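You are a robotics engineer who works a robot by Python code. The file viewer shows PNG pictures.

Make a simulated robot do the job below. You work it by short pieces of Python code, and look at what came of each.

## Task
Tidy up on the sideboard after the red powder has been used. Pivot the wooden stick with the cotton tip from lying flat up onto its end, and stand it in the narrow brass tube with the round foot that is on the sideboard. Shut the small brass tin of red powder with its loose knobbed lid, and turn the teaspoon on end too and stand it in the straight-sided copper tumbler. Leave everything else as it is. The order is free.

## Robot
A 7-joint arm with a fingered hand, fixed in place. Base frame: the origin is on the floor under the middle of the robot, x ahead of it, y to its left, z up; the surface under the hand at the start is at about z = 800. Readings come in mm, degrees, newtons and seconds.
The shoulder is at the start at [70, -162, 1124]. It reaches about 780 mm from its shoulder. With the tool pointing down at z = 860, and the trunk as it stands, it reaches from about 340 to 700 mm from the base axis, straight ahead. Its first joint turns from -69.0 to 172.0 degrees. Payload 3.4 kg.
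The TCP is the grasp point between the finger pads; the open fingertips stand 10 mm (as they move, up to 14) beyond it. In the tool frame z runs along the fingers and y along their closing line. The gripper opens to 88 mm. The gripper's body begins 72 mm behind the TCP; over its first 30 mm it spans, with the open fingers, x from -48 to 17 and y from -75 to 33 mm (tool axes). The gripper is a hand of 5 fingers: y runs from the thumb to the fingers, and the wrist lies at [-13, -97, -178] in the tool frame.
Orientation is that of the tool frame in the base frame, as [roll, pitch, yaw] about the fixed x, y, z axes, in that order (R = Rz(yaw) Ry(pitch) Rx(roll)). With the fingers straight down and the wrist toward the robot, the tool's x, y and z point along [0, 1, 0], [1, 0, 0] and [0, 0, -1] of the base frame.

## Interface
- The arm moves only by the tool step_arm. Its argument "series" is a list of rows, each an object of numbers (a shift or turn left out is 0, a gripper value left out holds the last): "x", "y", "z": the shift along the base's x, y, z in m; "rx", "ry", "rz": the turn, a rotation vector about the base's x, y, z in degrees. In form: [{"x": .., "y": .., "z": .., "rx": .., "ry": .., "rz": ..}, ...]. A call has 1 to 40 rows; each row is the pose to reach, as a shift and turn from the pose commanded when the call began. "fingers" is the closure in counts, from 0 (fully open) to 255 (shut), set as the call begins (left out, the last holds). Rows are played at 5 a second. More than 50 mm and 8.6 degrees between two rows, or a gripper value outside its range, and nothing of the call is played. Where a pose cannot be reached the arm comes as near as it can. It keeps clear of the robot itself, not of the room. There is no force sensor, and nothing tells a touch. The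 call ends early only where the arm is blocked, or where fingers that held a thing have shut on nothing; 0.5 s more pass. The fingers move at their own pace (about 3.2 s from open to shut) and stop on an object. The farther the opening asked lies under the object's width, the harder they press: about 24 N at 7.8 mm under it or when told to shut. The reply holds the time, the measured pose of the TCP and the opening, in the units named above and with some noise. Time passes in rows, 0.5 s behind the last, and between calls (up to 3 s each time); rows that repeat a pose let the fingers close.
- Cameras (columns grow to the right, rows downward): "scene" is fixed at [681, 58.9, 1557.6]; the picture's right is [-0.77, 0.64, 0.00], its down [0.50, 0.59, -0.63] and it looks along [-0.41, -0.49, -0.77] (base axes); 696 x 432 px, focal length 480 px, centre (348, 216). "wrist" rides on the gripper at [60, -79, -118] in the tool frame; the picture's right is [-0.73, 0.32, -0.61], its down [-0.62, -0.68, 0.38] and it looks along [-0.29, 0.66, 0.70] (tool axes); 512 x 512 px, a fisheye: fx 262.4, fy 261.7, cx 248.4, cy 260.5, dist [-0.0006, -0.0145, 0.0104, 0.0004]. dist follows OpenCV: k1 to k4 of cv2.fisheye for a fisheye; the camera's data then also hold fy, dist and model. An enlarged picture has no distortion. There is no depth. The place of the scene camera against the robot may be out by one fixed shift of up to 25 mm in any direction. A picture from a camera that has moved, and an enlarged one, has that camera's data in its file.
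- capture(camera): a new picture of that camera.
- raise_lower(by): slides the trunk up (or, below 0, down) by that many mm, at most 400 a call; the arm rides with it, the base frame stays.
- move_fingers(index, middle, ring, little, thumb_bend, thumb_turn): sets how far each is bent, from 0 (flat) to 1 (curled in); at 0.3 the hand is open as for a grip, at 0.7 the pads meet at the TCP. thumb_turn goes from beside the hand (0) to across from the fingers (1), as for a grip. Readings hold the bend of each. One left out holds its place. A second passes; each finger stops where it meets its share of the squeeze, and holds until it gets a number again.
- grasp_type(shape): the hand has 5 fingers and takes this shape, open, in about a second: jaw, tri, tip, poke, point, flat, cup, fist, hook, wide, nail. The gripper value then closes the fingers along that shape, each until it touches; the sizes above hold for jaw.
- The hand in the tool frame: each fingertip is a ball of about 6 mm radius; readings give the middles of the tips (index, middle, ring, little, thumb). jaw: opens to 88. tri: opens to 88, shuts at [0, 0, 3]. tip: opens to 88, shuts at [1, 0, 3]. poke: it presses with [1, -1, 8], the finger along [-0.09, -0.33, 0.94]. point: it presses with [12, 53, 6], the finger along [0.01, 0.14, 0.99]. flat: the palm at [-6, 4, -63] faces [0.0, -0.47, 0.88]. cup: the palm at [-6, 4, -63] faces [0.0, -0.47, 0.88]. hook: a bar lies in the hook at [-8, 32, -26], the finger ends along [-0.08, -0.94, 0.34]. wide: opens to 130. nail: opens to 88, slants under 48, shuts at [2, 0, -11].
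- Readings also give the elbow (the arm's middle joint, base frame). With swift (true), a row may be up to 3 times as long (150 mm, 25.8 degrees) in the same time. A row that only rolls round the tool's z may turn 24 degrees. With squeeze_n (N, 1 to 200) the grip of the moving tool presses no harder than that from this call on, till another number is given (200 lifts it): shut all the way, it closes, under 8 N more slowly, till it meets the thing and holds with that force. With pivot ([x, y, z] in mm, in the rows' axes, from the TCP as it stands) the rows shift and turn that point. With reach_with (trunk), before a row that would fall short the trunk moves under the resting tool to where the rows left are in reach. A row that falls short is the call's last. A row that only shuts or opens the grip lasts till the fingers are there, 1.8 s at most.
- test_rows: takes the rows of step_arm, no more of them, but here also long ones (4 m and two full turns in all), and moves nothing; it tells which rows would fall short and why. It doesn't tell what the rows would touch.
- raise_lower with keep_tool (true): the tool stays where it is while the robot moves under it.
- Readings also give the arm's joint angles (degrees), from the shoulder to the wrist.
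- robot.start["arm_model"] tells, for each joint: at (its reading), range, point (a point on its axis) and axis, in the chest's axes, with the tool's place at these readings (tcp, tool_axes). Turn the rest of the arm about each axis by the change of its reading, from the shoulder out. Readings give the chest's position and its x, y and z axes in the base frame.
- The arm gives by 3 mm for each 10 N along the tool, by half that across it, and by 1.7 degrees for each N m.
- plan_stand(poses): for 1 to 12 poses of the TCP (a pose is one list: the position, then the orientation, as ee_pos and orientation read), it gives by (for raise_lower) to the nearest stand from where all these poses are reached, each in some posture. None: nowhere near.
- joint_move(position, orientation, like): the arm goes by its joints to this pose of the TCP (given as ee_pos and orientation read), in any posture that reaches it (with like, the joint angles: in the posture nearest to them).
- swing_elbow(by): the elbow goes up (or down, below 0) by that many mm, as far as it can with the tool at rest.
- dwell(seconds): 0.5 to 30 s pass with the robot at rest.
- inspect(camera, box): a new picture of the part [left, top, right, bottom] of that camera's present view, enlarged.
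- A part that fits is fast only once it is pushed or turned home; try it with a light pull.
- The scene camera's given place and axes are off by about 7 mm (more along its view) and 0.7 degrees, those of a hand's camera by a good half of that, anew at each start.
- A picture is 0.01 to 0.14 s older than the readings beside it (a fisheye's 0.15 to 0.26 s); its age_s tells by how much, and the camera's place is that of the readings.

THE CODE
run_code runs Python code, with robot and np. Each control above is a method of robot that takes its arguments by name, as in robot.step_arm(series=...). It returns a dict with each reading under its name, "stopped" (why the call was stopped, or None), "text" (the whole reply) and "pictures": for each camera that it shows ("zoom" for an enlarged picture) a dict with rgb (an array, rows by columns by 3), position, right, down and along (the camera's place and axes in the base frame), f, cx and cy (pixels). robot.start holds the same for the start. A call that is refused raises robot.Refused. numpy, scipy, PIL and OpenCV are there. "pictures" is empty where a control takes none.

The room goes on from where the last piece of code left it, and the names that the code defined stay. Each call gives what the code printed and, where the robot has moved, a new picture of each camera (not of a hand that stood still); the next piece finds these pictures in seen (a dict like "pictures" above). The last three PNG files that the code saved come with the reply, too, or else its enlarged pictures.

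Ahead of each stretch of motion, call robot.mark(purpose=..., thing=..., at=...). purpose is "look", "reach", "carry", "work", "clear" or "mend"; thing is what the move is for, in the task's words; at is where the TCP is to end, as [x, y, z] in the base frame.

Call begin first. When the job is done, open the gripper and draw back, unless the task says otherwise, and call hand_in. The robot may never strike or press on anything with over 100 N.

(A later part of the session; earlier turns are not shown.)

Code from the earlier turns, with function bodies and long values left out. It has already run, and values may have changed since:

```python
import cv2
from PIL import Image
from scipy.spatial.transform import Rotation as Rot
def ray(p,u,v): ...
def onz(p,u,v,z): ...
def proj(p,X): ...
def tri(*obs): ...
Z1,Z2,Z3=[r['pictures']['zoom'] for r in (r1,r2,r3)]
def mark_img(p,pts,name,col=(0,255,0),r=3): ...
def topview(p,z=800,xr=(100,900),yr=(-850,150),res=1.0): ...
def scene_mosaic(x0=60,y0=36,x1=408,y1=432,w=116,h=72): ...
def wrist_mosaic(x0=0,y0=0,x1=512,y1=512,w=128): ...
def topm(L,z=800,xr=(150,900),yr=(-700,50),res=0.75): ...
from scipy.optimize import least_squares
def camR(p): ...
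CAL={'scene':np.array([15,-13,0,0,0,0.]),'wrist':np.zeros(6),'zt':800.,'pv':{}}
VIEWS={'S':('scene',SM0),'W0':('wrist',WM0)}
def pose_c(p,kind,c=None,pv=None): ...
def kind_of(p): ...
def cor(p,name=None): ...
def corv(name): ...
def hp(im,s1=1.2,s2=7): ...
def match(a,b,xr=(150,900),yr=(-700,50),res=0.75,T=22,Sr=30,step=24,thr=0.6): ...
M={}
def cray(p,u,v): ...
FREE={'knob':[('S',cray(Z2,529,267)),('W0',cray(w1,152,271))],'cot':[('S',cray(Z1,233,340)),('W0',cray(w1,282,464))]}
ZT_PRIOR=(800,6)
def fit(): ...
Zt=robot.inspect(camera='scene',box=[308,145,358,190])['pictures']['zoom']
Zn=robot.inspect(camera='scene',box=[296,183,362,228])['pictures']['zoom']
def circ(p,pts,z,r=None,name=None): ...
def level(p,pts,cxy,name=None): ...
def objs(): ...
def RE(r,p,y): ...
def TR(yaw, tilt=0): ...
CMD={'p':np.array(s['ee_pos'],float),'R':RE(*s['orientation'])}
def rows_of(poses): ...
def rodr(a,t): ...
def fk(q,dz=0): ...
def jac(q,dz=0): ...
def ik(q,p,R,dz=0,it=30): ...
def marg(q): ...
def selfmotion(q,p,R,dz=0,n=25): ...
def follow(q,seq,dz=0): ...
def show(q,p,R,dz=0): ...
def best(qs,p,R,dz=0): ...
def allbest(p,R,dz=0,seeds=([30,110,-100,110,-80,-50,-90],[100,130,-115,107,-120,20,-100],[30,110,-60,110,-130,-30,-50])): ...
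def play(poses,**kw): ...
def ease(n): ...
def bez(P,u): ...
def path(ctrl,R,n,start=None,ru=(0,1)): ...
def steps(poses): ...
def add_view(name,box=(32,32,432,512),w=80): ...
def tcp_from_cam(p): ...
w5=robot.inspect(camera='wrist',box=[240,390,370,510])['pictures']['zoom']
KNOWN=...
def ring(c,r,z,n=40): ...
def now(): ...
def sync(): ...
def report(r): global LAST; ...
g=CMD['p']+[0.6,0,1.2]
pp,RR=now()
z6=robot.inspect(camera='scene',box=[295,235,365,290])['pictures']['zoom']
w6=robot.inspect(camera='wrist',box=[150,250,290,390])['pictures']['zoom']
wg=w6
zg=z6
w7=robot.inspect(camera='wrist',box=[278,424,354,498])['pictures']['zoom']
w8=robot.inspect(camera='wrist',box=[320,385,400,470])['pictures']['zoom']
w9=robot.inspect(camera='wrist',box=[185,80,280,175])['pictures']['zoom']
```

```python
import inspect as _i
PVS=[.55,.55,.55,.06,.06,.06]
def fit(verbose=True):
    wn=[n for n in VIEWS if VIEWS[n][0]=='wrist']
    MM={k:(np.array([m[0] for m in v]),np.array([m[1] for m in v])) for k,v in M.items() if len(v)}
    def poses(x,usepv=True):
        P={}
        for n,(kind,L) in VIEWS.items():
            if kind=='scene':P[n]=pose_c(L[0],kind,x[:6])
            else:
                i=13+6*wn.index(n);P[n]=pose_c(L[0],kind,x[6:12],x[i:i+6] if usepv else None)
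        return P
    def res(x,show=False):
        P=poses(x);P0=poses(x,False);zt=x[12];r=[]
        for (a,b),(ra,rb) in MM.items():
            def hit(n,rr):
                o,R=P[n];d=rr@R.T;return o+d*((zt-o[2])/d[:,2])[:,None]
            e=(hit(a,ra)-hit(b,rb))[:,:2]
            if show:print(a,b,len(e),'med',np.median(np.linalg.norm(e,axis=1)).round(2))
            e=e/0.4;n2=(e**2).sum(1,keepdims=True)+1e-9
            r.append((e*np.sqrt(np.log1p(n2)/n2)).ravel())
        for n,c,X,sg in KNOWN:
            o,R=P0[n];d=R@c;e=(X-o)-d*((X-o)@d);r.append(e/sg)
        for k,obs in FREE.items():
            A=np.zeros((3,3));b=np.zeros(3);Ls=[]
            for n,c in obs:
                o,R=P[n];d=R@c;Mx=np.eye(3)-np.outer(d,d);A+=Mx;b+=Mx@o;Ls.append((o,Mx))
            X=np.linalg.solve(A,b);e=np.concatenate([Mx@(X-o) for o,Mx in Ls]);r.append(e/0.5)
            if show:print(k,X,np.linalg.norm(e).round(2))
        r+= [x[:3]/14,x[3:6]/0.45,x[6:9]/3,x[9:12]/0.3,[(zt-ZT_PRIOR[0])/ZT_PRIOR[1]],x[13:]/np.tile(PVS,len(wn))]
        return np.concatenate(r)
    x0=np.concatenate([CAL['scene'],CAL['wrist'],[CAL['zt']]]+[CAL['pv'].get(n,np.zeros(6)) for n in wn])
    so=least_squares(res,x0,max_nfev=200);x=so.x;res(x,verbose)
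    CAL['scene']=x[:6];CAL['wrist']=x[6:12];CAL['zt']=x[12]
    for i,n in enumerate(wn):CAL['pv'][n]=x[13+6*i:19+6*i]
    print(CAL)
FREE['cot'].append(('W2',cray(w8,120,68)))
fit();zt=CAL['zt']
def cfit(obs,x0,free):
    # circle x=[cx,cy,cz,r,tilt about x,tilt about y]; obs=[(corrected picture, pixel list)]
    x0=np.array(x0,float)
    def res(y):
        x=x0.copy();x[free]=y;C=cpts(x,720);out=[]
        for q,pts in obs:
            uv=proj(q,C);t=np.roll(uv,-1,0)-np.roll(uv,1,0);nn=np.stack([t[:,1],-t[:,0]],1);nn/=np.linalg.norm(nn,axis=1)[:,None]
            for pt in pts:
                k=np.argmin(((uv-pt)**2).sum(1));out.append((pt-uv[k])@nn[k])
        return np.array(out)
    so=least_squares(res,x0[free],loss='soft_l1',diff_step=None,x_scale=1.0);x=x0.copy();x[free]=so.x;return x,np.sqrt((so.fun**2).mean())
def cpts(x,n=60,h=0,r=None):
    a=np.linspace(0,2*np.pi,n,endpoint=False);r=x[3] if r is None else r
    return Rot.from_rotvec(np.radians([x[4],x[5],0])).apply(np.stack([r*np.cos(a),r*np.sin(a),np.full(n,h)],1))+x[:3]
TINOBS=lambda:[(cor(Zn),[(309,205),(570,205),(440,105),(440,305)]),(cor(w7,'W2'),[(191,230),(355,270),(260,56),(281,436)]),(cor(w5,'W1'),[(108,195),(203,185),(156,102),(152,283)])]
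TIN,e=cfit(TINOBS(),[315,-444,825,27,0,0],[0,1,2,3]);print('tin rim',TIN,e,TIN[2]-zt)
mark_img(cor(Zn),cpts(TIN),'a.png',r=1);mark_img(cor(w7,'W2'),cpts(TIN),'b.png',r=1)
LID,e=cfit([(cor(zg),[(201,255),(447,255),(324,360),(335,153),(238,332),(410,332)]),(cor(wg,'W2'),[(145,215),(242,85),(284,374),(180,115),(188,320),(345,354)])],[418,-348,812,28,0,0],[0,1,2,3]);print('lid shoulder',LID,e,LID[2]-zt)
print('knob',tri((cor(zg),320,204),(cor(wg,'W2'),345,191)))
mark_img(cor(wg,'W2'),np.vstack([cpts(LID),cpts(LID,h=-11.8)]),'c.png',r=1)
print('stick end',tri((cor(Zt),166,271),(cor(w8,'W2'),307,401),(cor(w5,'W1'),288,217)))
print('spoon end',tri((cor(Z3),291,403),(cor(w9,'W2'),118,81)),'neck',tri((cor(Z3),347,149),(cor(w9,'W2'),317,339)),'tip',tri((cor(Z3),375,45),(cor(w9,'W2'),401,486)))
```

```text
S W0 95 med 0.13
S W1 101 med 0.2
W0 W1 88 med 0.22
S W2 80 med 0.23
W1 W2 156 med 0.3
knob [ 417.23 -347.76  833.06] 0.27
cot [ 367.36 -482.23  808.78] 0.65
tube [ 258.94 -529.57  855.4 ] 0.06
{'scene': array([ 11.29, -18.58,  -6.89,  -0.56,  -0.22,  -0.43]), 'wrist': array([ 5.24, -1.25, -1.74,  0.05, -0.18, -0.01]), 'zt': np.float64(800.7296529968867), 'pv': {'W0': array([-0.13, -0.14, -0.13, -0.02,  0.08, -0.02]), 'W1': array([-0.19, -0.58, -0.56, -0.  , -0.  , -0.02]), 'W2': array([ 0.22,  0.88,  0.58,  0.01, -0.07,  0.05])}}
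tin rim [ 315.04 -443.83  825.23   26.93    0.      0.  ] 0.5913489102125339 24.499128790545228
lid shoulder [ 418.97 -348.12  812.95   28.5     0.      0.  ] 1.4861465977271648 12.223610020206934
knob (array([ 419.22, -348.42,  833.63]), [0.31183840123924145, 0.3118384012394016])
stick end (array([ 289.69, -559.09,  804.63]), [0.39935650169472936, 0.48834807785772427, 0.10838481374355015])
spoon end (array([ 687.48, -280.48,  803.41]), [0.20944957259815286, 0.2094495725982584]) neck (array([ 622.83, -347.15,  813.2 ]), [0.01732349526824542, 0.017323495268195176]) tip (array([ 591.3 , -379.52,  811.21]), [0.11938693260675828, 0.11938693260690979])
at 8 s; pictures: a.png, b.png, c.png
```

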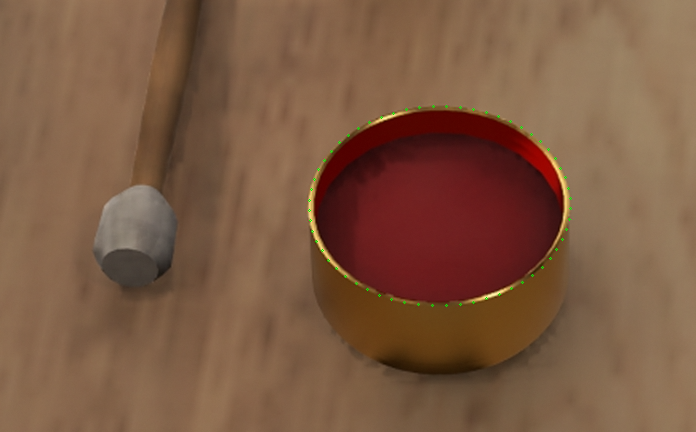

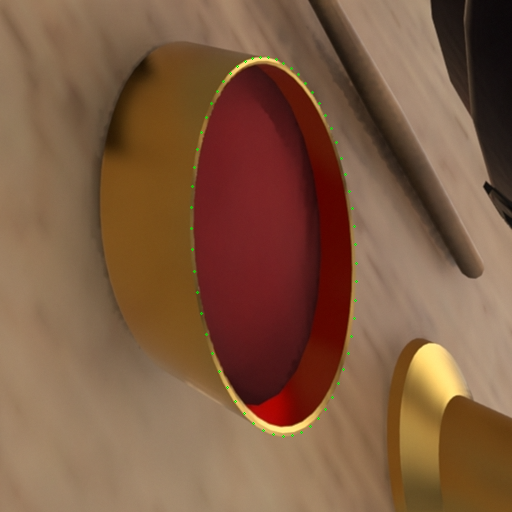

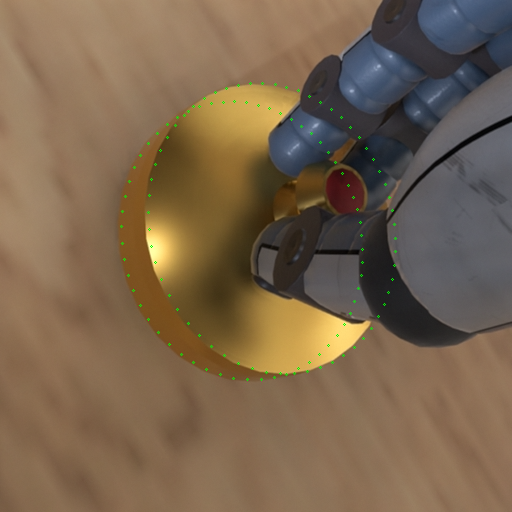

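```python
CMD['p']=CMD['p']+[-0.1,0,-0.8]
g=np.array([314.5,-442.4,829.4+24.5+8])
robot.mark(purpose='carry',thing='loose knobbed lid',at=[314.5,-442.4,845])
p0=CMD['p']
P=path([p0+[0,0,55],g+[0,0,35],g],TR(55),13)
print(steps(P),robot.test_rows(series=rows_of(P))['text'])
r=play(P)
```

```text
(np.float64(24.55299591841275), np.float64(1.7273554847519366)) every row is in reach
fingertips at the last pose, as now bent (base frame): [[325.0, -440.0, 858.0], [319.0, -453.0, 858.0], [297.0, -455.0, 909.0], [291.0, -462.0, 914.0], [307.0, -436.0, 859.0]]
t 11.2; ee_pos [313.3, -440.8, 861.3]; orientation [-179.9, 0.0, 54.9]; opening 5.8; bend [0.68, 0.67, 1.0, 1.0, 0.68, 1.0]; fingertips [[7.7, 8.1, 2.8], [-8.1, 10.8, 3.7], [-21.4, -3.4, -55.4], [-30.8, -3.7, -58.0], [0.9, -7.4, 1.9]]; joint angles [98.8, 112.2, -115.9, 130.6, -138.8, 60.9, -112.1]; elbow [-20.9, -455.0, 1097.7]; chest position [0.4, -2.8, 1122.8]; 
  stopped None | cmd [ 314.5 -442.4  861.9] err [-1.2  1.6 -0.6] [ 0.06  0.08 -0.1 ]
at 11 s; pictures: scene, wrist
```

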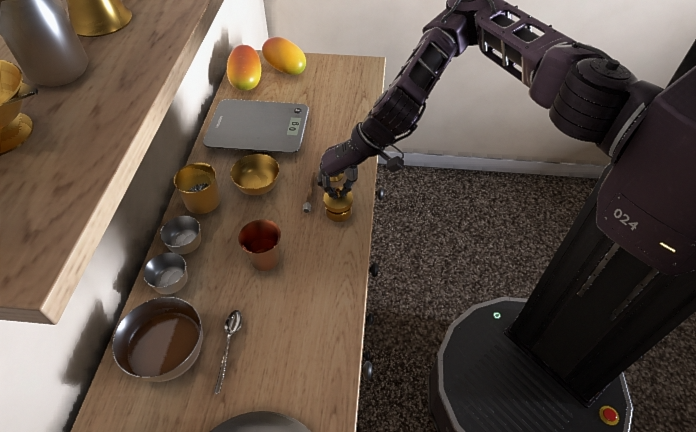

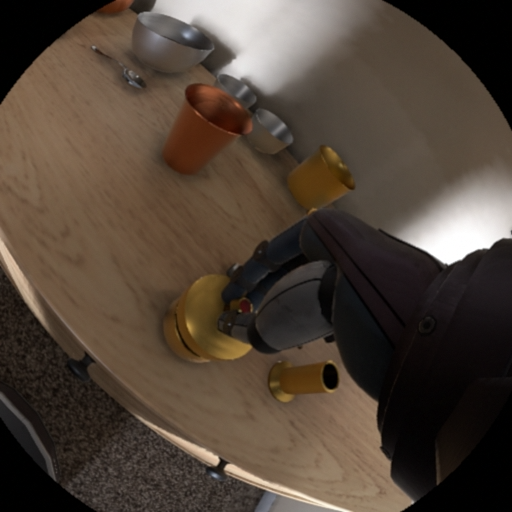

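```python
pp,RR=now();print(pp,RR.as_euler('xyz',degrees=True))
z7=robot.inspect(camera='scene',box=[305,175,371,228])['pictures']['zoom']
w10=robot.inspect(camera='wrist',box=[150,250,290,390])['pictures']['zoom']
```

```text
[ 313.27 -442.41  861.4 ] [-179.9    -0.12   54.94]
at 11 s; pictures: 144_zoom.png, 145_zoom.png
```

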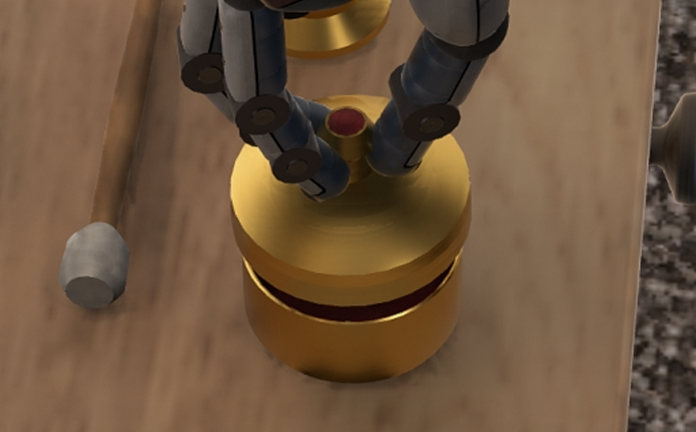

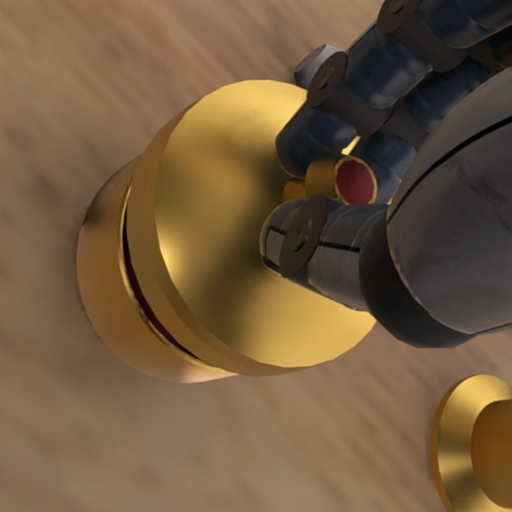

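```python
L=add_view('W3')
M[('S','W3')]=match('S','W3',Sr=8);M[('W1','W3')]=match('W1','W3',Sr=8);M[('W2','W3')]=match('W2','W3',Sr=8)
fit();zt=CAL['zt']
def up(p,box,k,gam=1.0):
    l,t,r_,b=box;q=dict(p);im=cv2.resize(np.ascontiguousarray(p['rgb'][t:b,l:r_]),None,fx=k,fy=k,interpolation=cv2.INTER_CUBIC)
    q['rgb']=(255*(im/255.)**gam).astype(np.uint8);q['f']=p['f']*k;q['cx']=(p['cx']-l)*k;q['cy']=(p['cy']-t)*k;return q
def sv(p,n):Image.fromarray(p['rgb']).save(n)
za=up(z7,(200,80,500,400),3,.8);wa=up(w10,(60,60,400,400),3,.8);sv(za,'a.png');sv(wa,'b.png')
```

```text
W3 [ 283.4 -348.5  978.8] [ 283.4 -348.5  978.8] [ 283.4 -348.5  978.8]
S W0 95 med 0.13
S W1 101 med 0.2
W0 W1 88 med 0.22
S W2 80 med 0.22
W1 W2 156 med 0.29
S W3 123 med 0.2
W1 W3 157 med 0.3
W2 W3 149 med 0.24
knob [ 416.93 -348.05  832.7 ] 0.25
cot [ 367.01 -482.73  808.39] 0.64
tube [ 258.42 -530.21  855.1 ] 0.06
{'scene': array([ 11.77, -18.33,  -6.23,  -0.54,  -0.2 ,  -0.45]), 'wrist': array([ 5.26, -1.18, -2.11,  0.07, -0.2 , -0.04]), 'zt': np.float64(800.325773338623), 'pv': {'W0': array([-0.11, -0.04, -0.12, -0.01,  0.09, -0.04]), 'W1': array([-0.32, -0.88, -0.84, -0.  ,  0.  , -0.05]), 'W2': array([ 0.06,  0.56,  0.16,  0.01, -0.07,  0.02]), 'W3': array([ 0.37,  0.56,  0.6 , -0.01, -0.  ,  0.08])}}
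at 11 s; pictures: a.png, b.png
```

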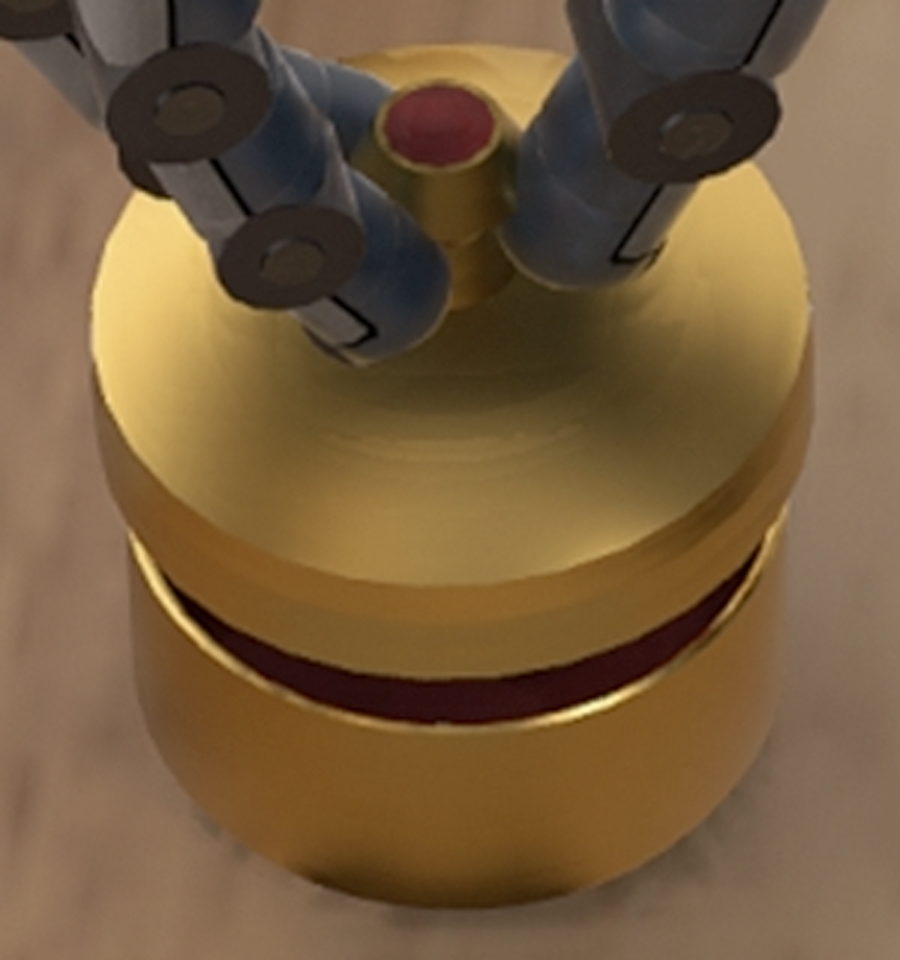

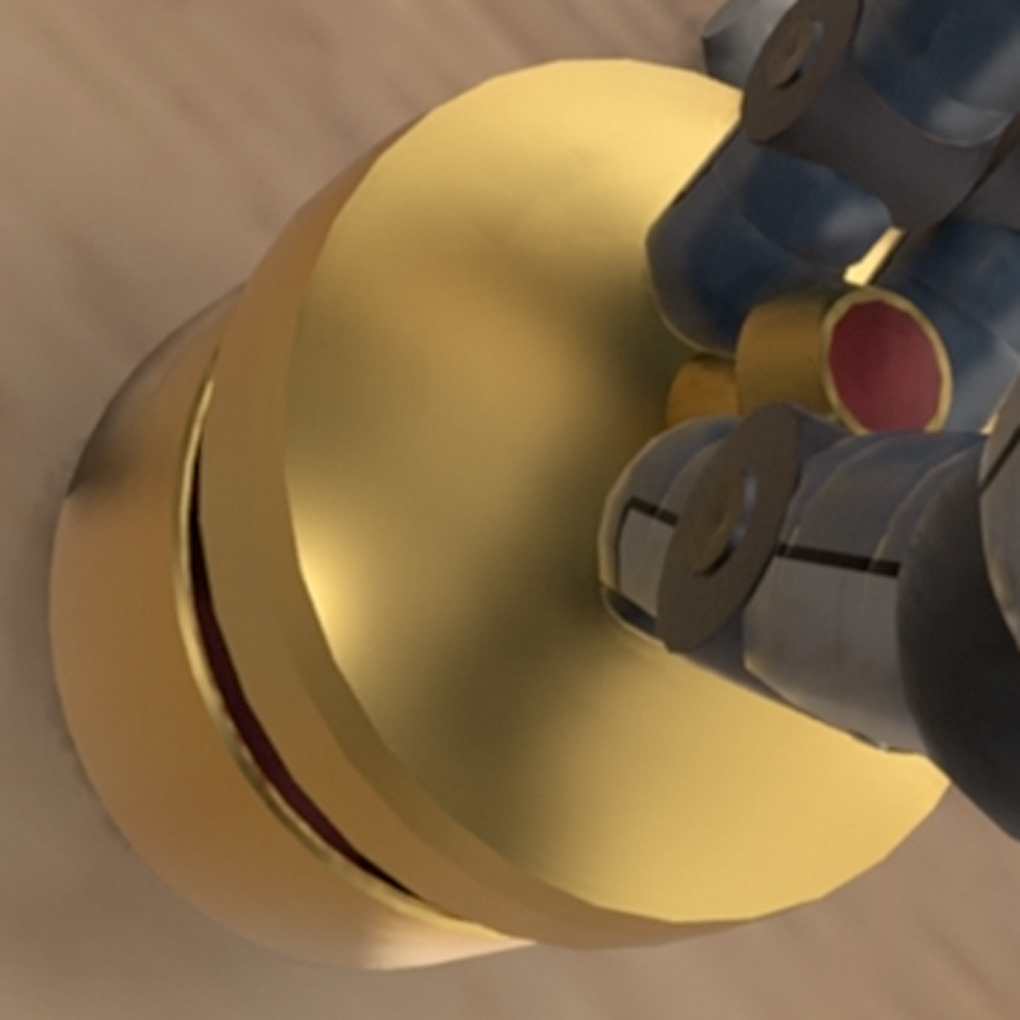

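```python
def cres(q,C,pts):
    uv=proj(q,C);t=np.roll(uv,-1,0)-np.roll(uv,1,0);nn=np.stack([t[:,1],-t[:,0]],1);nn/=np.linalg.norm(nn,axis=1)[:,None];out=[]
    sc=((C.mean(0)-q['position'])@q['along'])/q['f']
    for pt in pts:
        k=np.argmin(((uv-pt)**2).sum(1));out.append((pt-uv[k])@nn[k]*sc)
    return out
def lidfit(obs,x0):
    def res(x):
        out=[]
        for q,sh,bo,kn in obs:
            out+=cres(q,cpts(x,1440),sh)+cres(q,cpts(x,1440,h=-x[6]),bo)
            if kn is not None:
                K=cpts(x,1,h=x[7],r=0);out+=list((proj(q,K)[0]-kn)*((K[0]-q['position'])@q['along'])/q['f'])
        out+=[(x[3]-28.4)*.5,(x[6]-11.9)*.5,(x[7]-20.7)*.5]
        return np.array(out)
    so=least_squares(res,np.array(x0,float));print('lid',so.x,'rms',np.sqrt((so.fun**2).mean()));return so.x
LF=lidfit([(cor(za),[(91,320),(810,300),(450,585),(470,43),(200,507),(700,507),(770,193),(120,212)],[(450,680),(300,658),(600,656),(200,606),(720,592),(97,420),(815,400)],(440,124)),
           (cor(wa,'W3'),[(285,420),(600,58),(700,921),(380,155),(322,255),(300,560),(360,705),(500,855),(880,860),(720,80),(480,84)],[(199,490),(218,620),(275,750),(350,843),(600,948),(250,275),(300,208)],(886,366))],[315,-444,845,28.4,0,0,11.9,20.7])
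TOB=[(cor(za),[(450,734),(300,710),(600,712),(200,653),(720,640),(129,540),(788,515)]),(cor(wa,'W3'),[(171,540),(188,660),(240,778),(320,862),(430,922),(186,430)])]
TIN,e=cfit(TINOBS(),[315,-444,825,27,0,0],[0,1,2,3]);print('tin rim',TIN,e,TIN[2]-zt)
TIN2,e=cfit(TOB,TIN,[0,1,2]);print('tin rim now',TIN2,e)
print('lid bottom centre',cpts(LF,1,h=-LF[6],r=0))
pts=np.vstack([cpts(LF),cpts(LF,h=-LF[6]),cpts(LF,12,h=LF[7],r=4.7),cpts(TIN2)])
mark_img(cor(za),pts,'a.png',r=2);mark_img(cor(wa,'W3'),pts,'b.png',r=2)
```

```text
lid [ 314.92 -444.29  845.84   28.62    1.02    0.89   12.13   21.63] rms 0.19656411182156244
tin rim [ 314.59 -444.32  824.82   26.97    0.      0.  ] 0.6380910122993425 24.49921795066257
tin rim now [ 314.3  -445.05  823.47   26.97    0.      0.  ] 2.67155948685434
lid bottom centre [[ 314.73 -444.08  833.71]]
at 11 s; pictures: a.png, b.png
```

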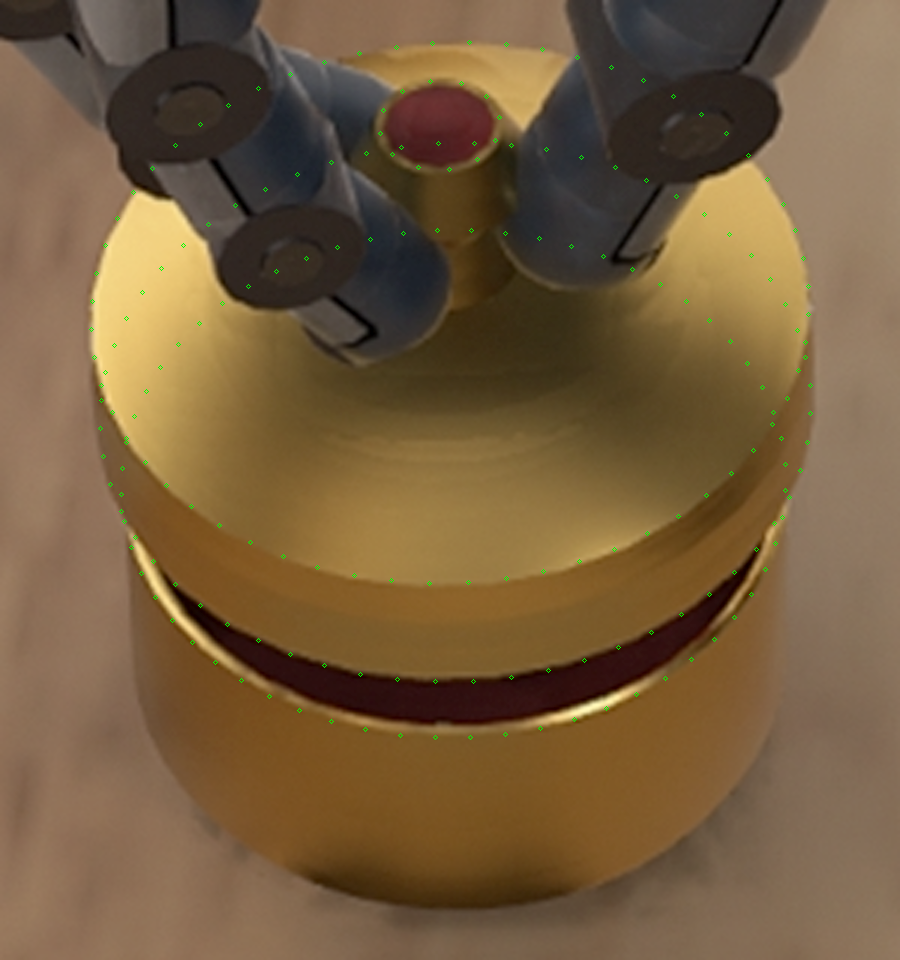

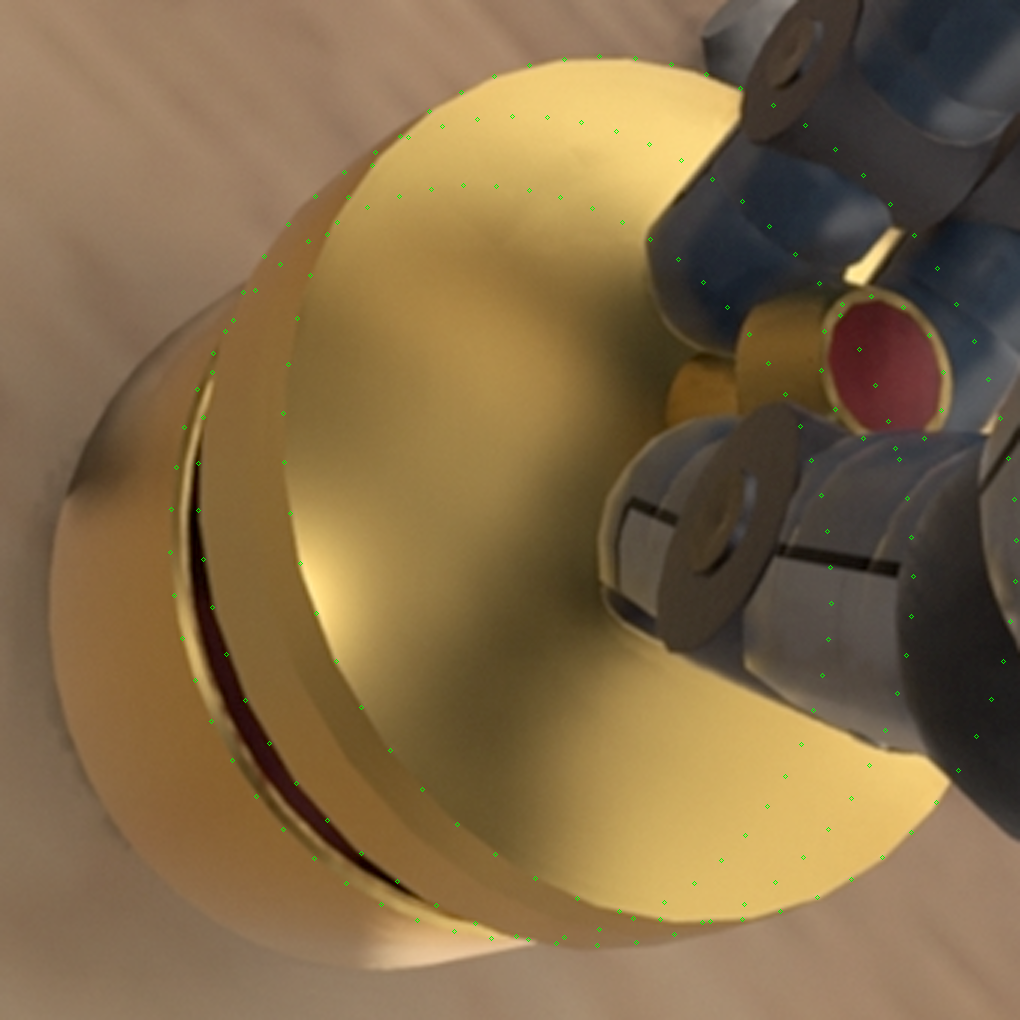

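```python
B=cpts(LF,1,h=-LF[6],r=0)[0];dR=Rot.from_rotvec(np.radians([-LF[4],-LF[5],0]))
tcp=pp+CAL['pv']['W3'][:3]
newB=np.array([TIN[0],TIN[1],B[2]-13.5])
d=newB+dR.apply(tcp-B)-tcp;print(d)
g=CMD['p']+d
P=path([g+[0,0,11],g+[0,0,6],g],dR*CMD['R'],6,ru=(0,.5))
r=play(P)
pp,RR=now();print(pp,RR.as_euler('xyz',degrees=True))
def lidpics():
    z=robot.inspect(camera='scene',box=[305,175,371,228])['pictures']['zoom']
    w=robot.inspect(camera='wrist',box=[150,250,290,390])['pictures']['zoom']
    return up(z,(200,80,500,400),3,.8),up(w,(60,60,400,400),3,.8)
zb,wb=lidpics();sv(zb,'a.png');sv(wb,'b.png')
```

```text
[ -0.58   0.26 -13.56]
t 13.1; ee_pos [312.4, -441.1, 848.2]; orientation [179.0, 0.4, 55.0]; opening 6.0; bend [0.69, 0.67, 1.0, 1.0, 0.68, 1.0]; fingertips [[7.7, 8.1, 2.8], [-8.1, 10.8, 3.7], [-21.4, -3.4, -55.4], [-30.8, -3.7, -58.0], [0.0, -8.6, 2.1]]; joint angles [98.3, 111.9, -119.1, 130.6, -143.8, 59.1, -108.9]; elbow [-19.8, -455.7, 1096.6]; chest position [0.4, -2.8, 1122.8]; 
  stopped None | cmd [ 313.92 -442.14  848.34] err [-1.52  1.04 -0.14] [0.12 0.3  0.  ]
[ 313.1  -441.87  849.08] [178.95   0.34  55.03]
at 13 s; pictures: scene, wrist, a.png, b.png
```

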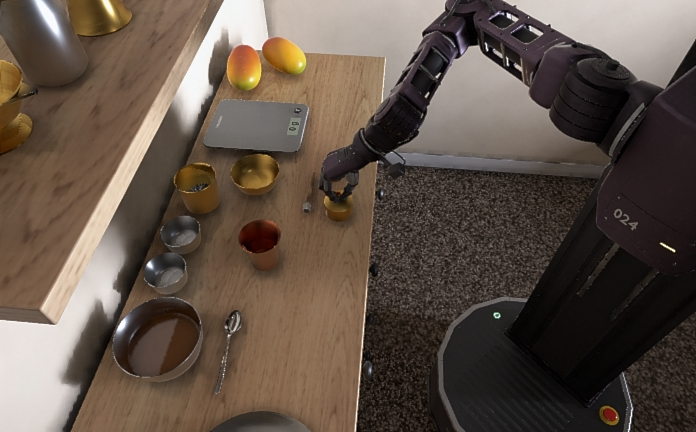

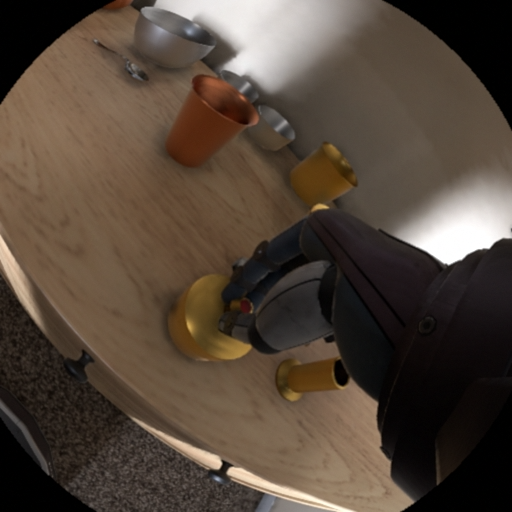

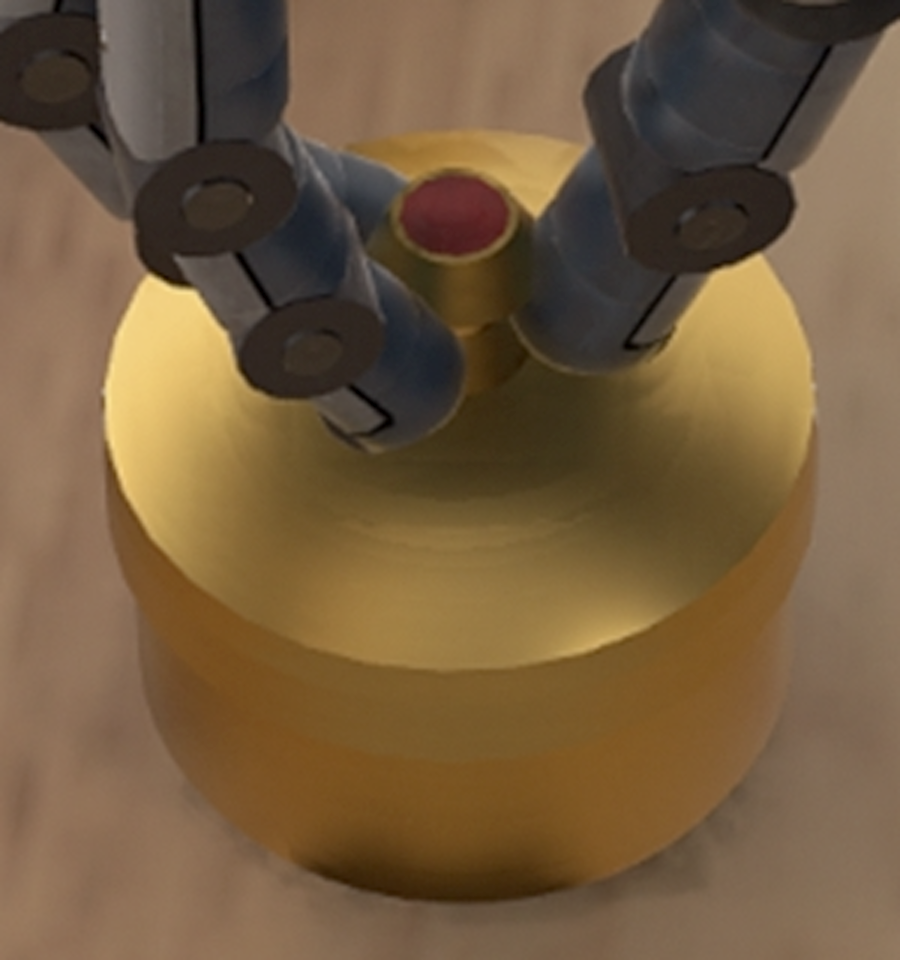

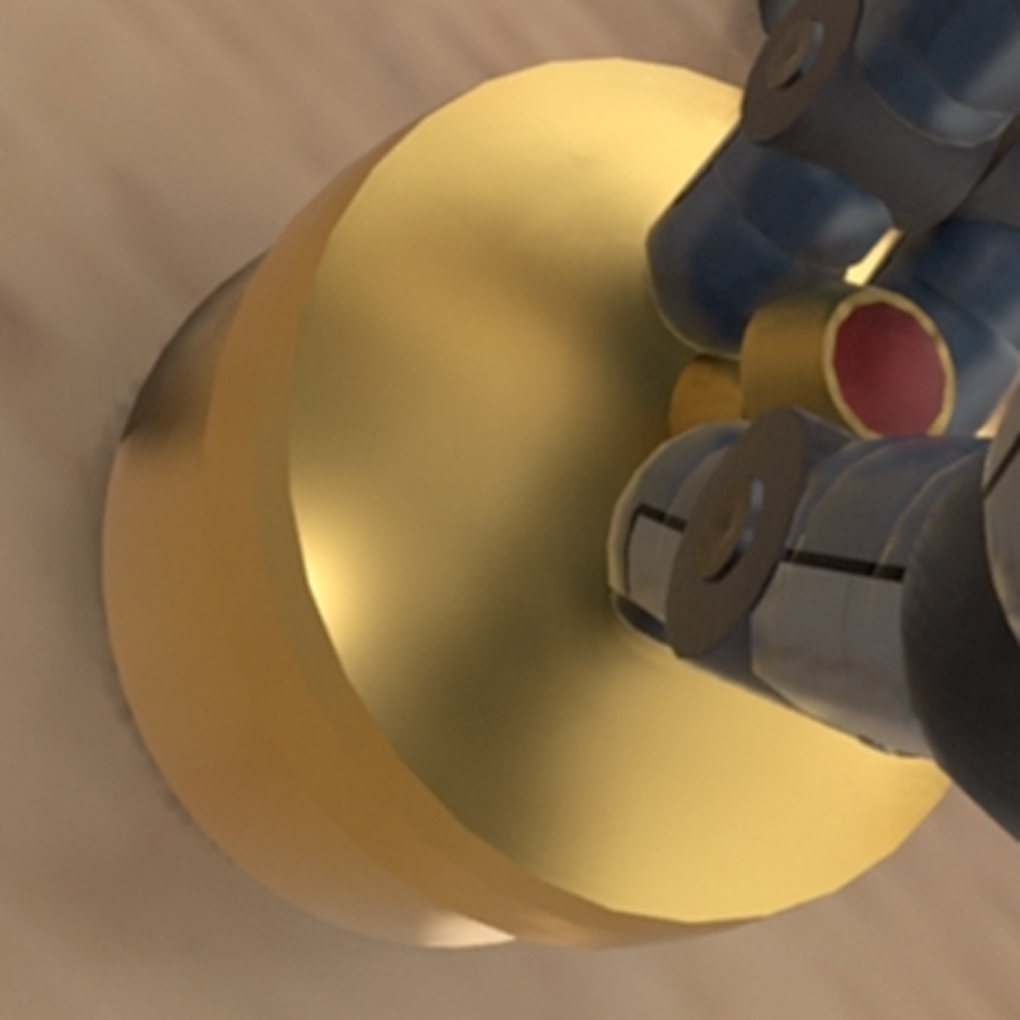

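```python
LF2=lidfit([(cor(zb),[(104,405),(815,395),(460,671),(470,129),(200,587),(720,590)],[(460,764),(108,490),(819,480)],(455,214)),
           (cor(wb),[(289,440),(605,57),(700,922),(380,160),(305,560),(360,700),(500,853),(880,860),(720,80),(480,84)],[(203,490),(600,949),(255,270)],(891,368))],LF)
g=CMD['p']+[0,0,-8]
robot.mark(purpose='work',thing='loose knobbed lid',at=list(map(float,g)))
r=play(path([g],CMD['R'],5))
pp,RR=now();print(pp,RR.as_euler('xyz',degrees=True))
zc,wc=lidpics();sv(zc,'a.png');sv(wc,'b.png')
```

```text
lid [ 314.09 -444.1   834.46   28.56    0.13    0.4    11.77   21.6 ] rms 0.21382816524637638
t 14.3; ee_pos [312.8, -441.4, 843.3]; orientation [178.6, 0.4, 55.0]; opening 6.2; bend [0.69, 0.67, 1.0, 1.0, 0.68, 1.0]; fingertips [[7.7, 8.1, 2.8], [-8.1, 10.8, 3.7], [-21.4, -3.4, -55.4], [-30.8, -3.7, -58.0], [0.0, -8.6, 2.1]]; joint angles [98.2, 111.5, -120.4, 130.1, -145.5, 58.0, -107.4]; elbow [-17.4, -455.8, 1094.8]; chest position [-1.1, -1.7, 1123.6]; 
  stopped None | cmd [ 313.92 -442.14  840.34] err [-1.12  0.74  2.96] [-0.11 -0.03  0.  ]
[ 313.24 -441.2   843.71] [178.57   0.23  54.9 ]
at 14 s; pictures: scene, wrist, a.png, b.png
```

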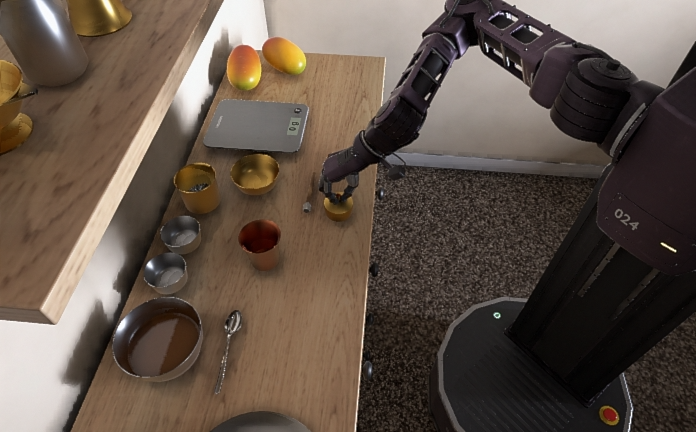

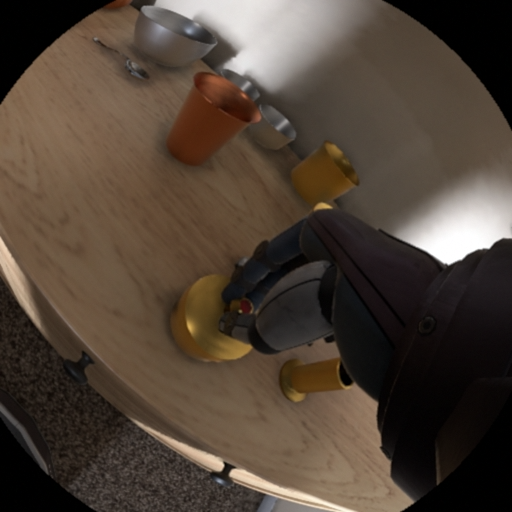

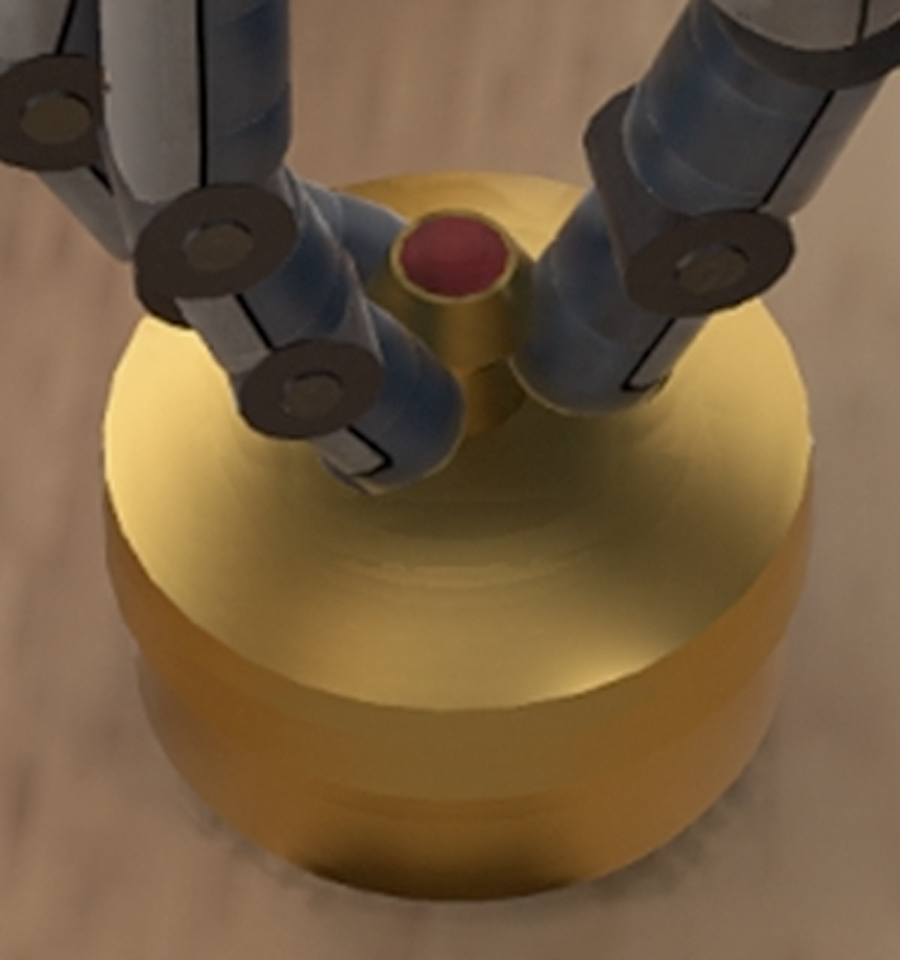

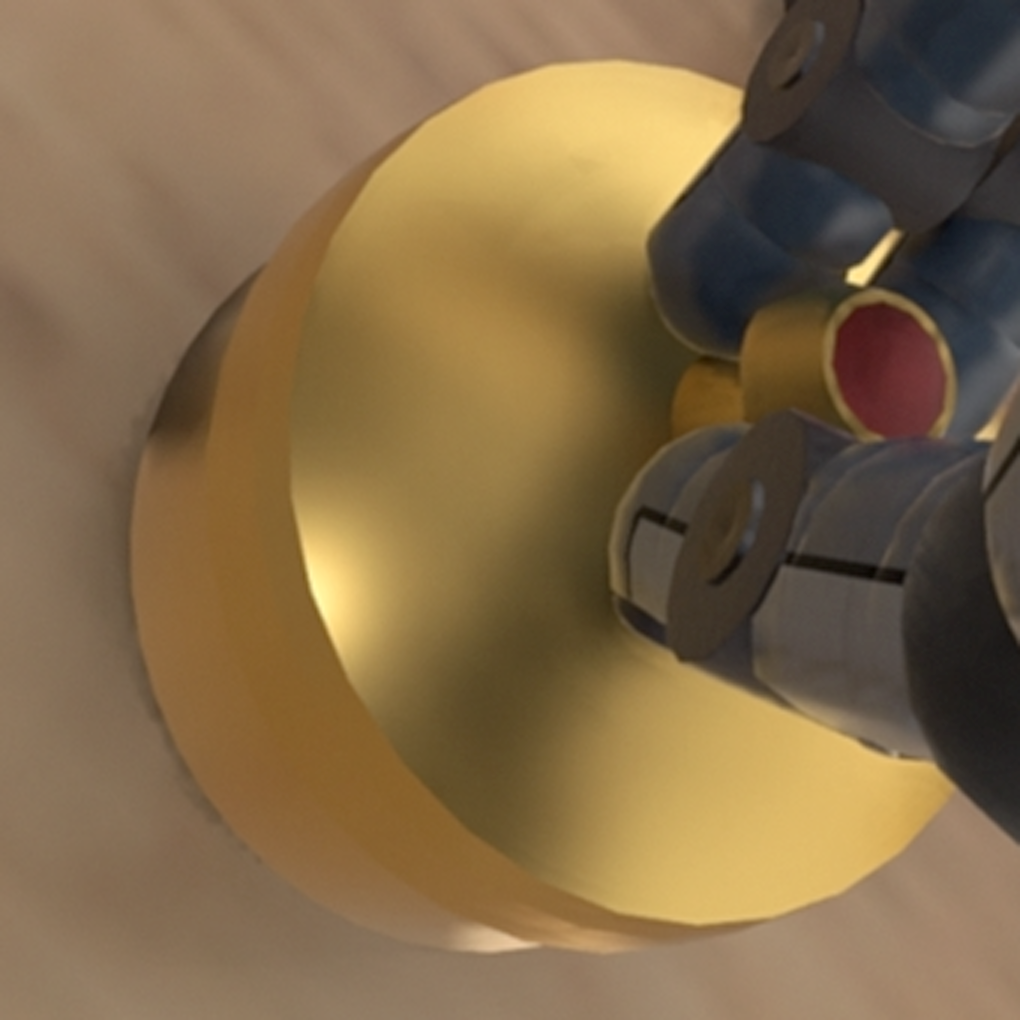

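```python
g=CMD['p']+[0,0,-3.5]
r=play(path([g],CMD['R'],3))
pp,RR=now();print(pp,RR.as_euler('xyz',degrees=True))
zd,wd=lidpics();sv(zd,'a.png');sv(wd,'b.png')
```

```text
t 15.2; ee_pos [313.0, -441.2, 843.1]; orientation [178.4, 0.2, 55.0]; opening 6.5; bend [0.69, 0.67, 1.0, 1.0, 0.68, 1.0]; fingertips [[7.7, 8.1, 2.8], [-8.1, 10.8, 3.7], [-21.4, -3.4, -55.4], [-30.8, -3.7, -58.0], [0.0, -8.6, 2.1]]; joint angles [98.1, 111.3, -120.6, 129.8, -145.7, 57.7, -107.2]; elbow [-14.7, -457.1, 1097.3]; chest position [-2.4, -0.3, 1124.7]; 
  stopped None | cmd [ 313.92 -442.14  836.84] err [-0.92  0.94  6.26] [-0.06 -0.31  0.01]
[ 312.61 -441.33  844.52] [178.41   0.21  54.95]
at 15 s; pictures: scene, wrist, a.png, b.png
```

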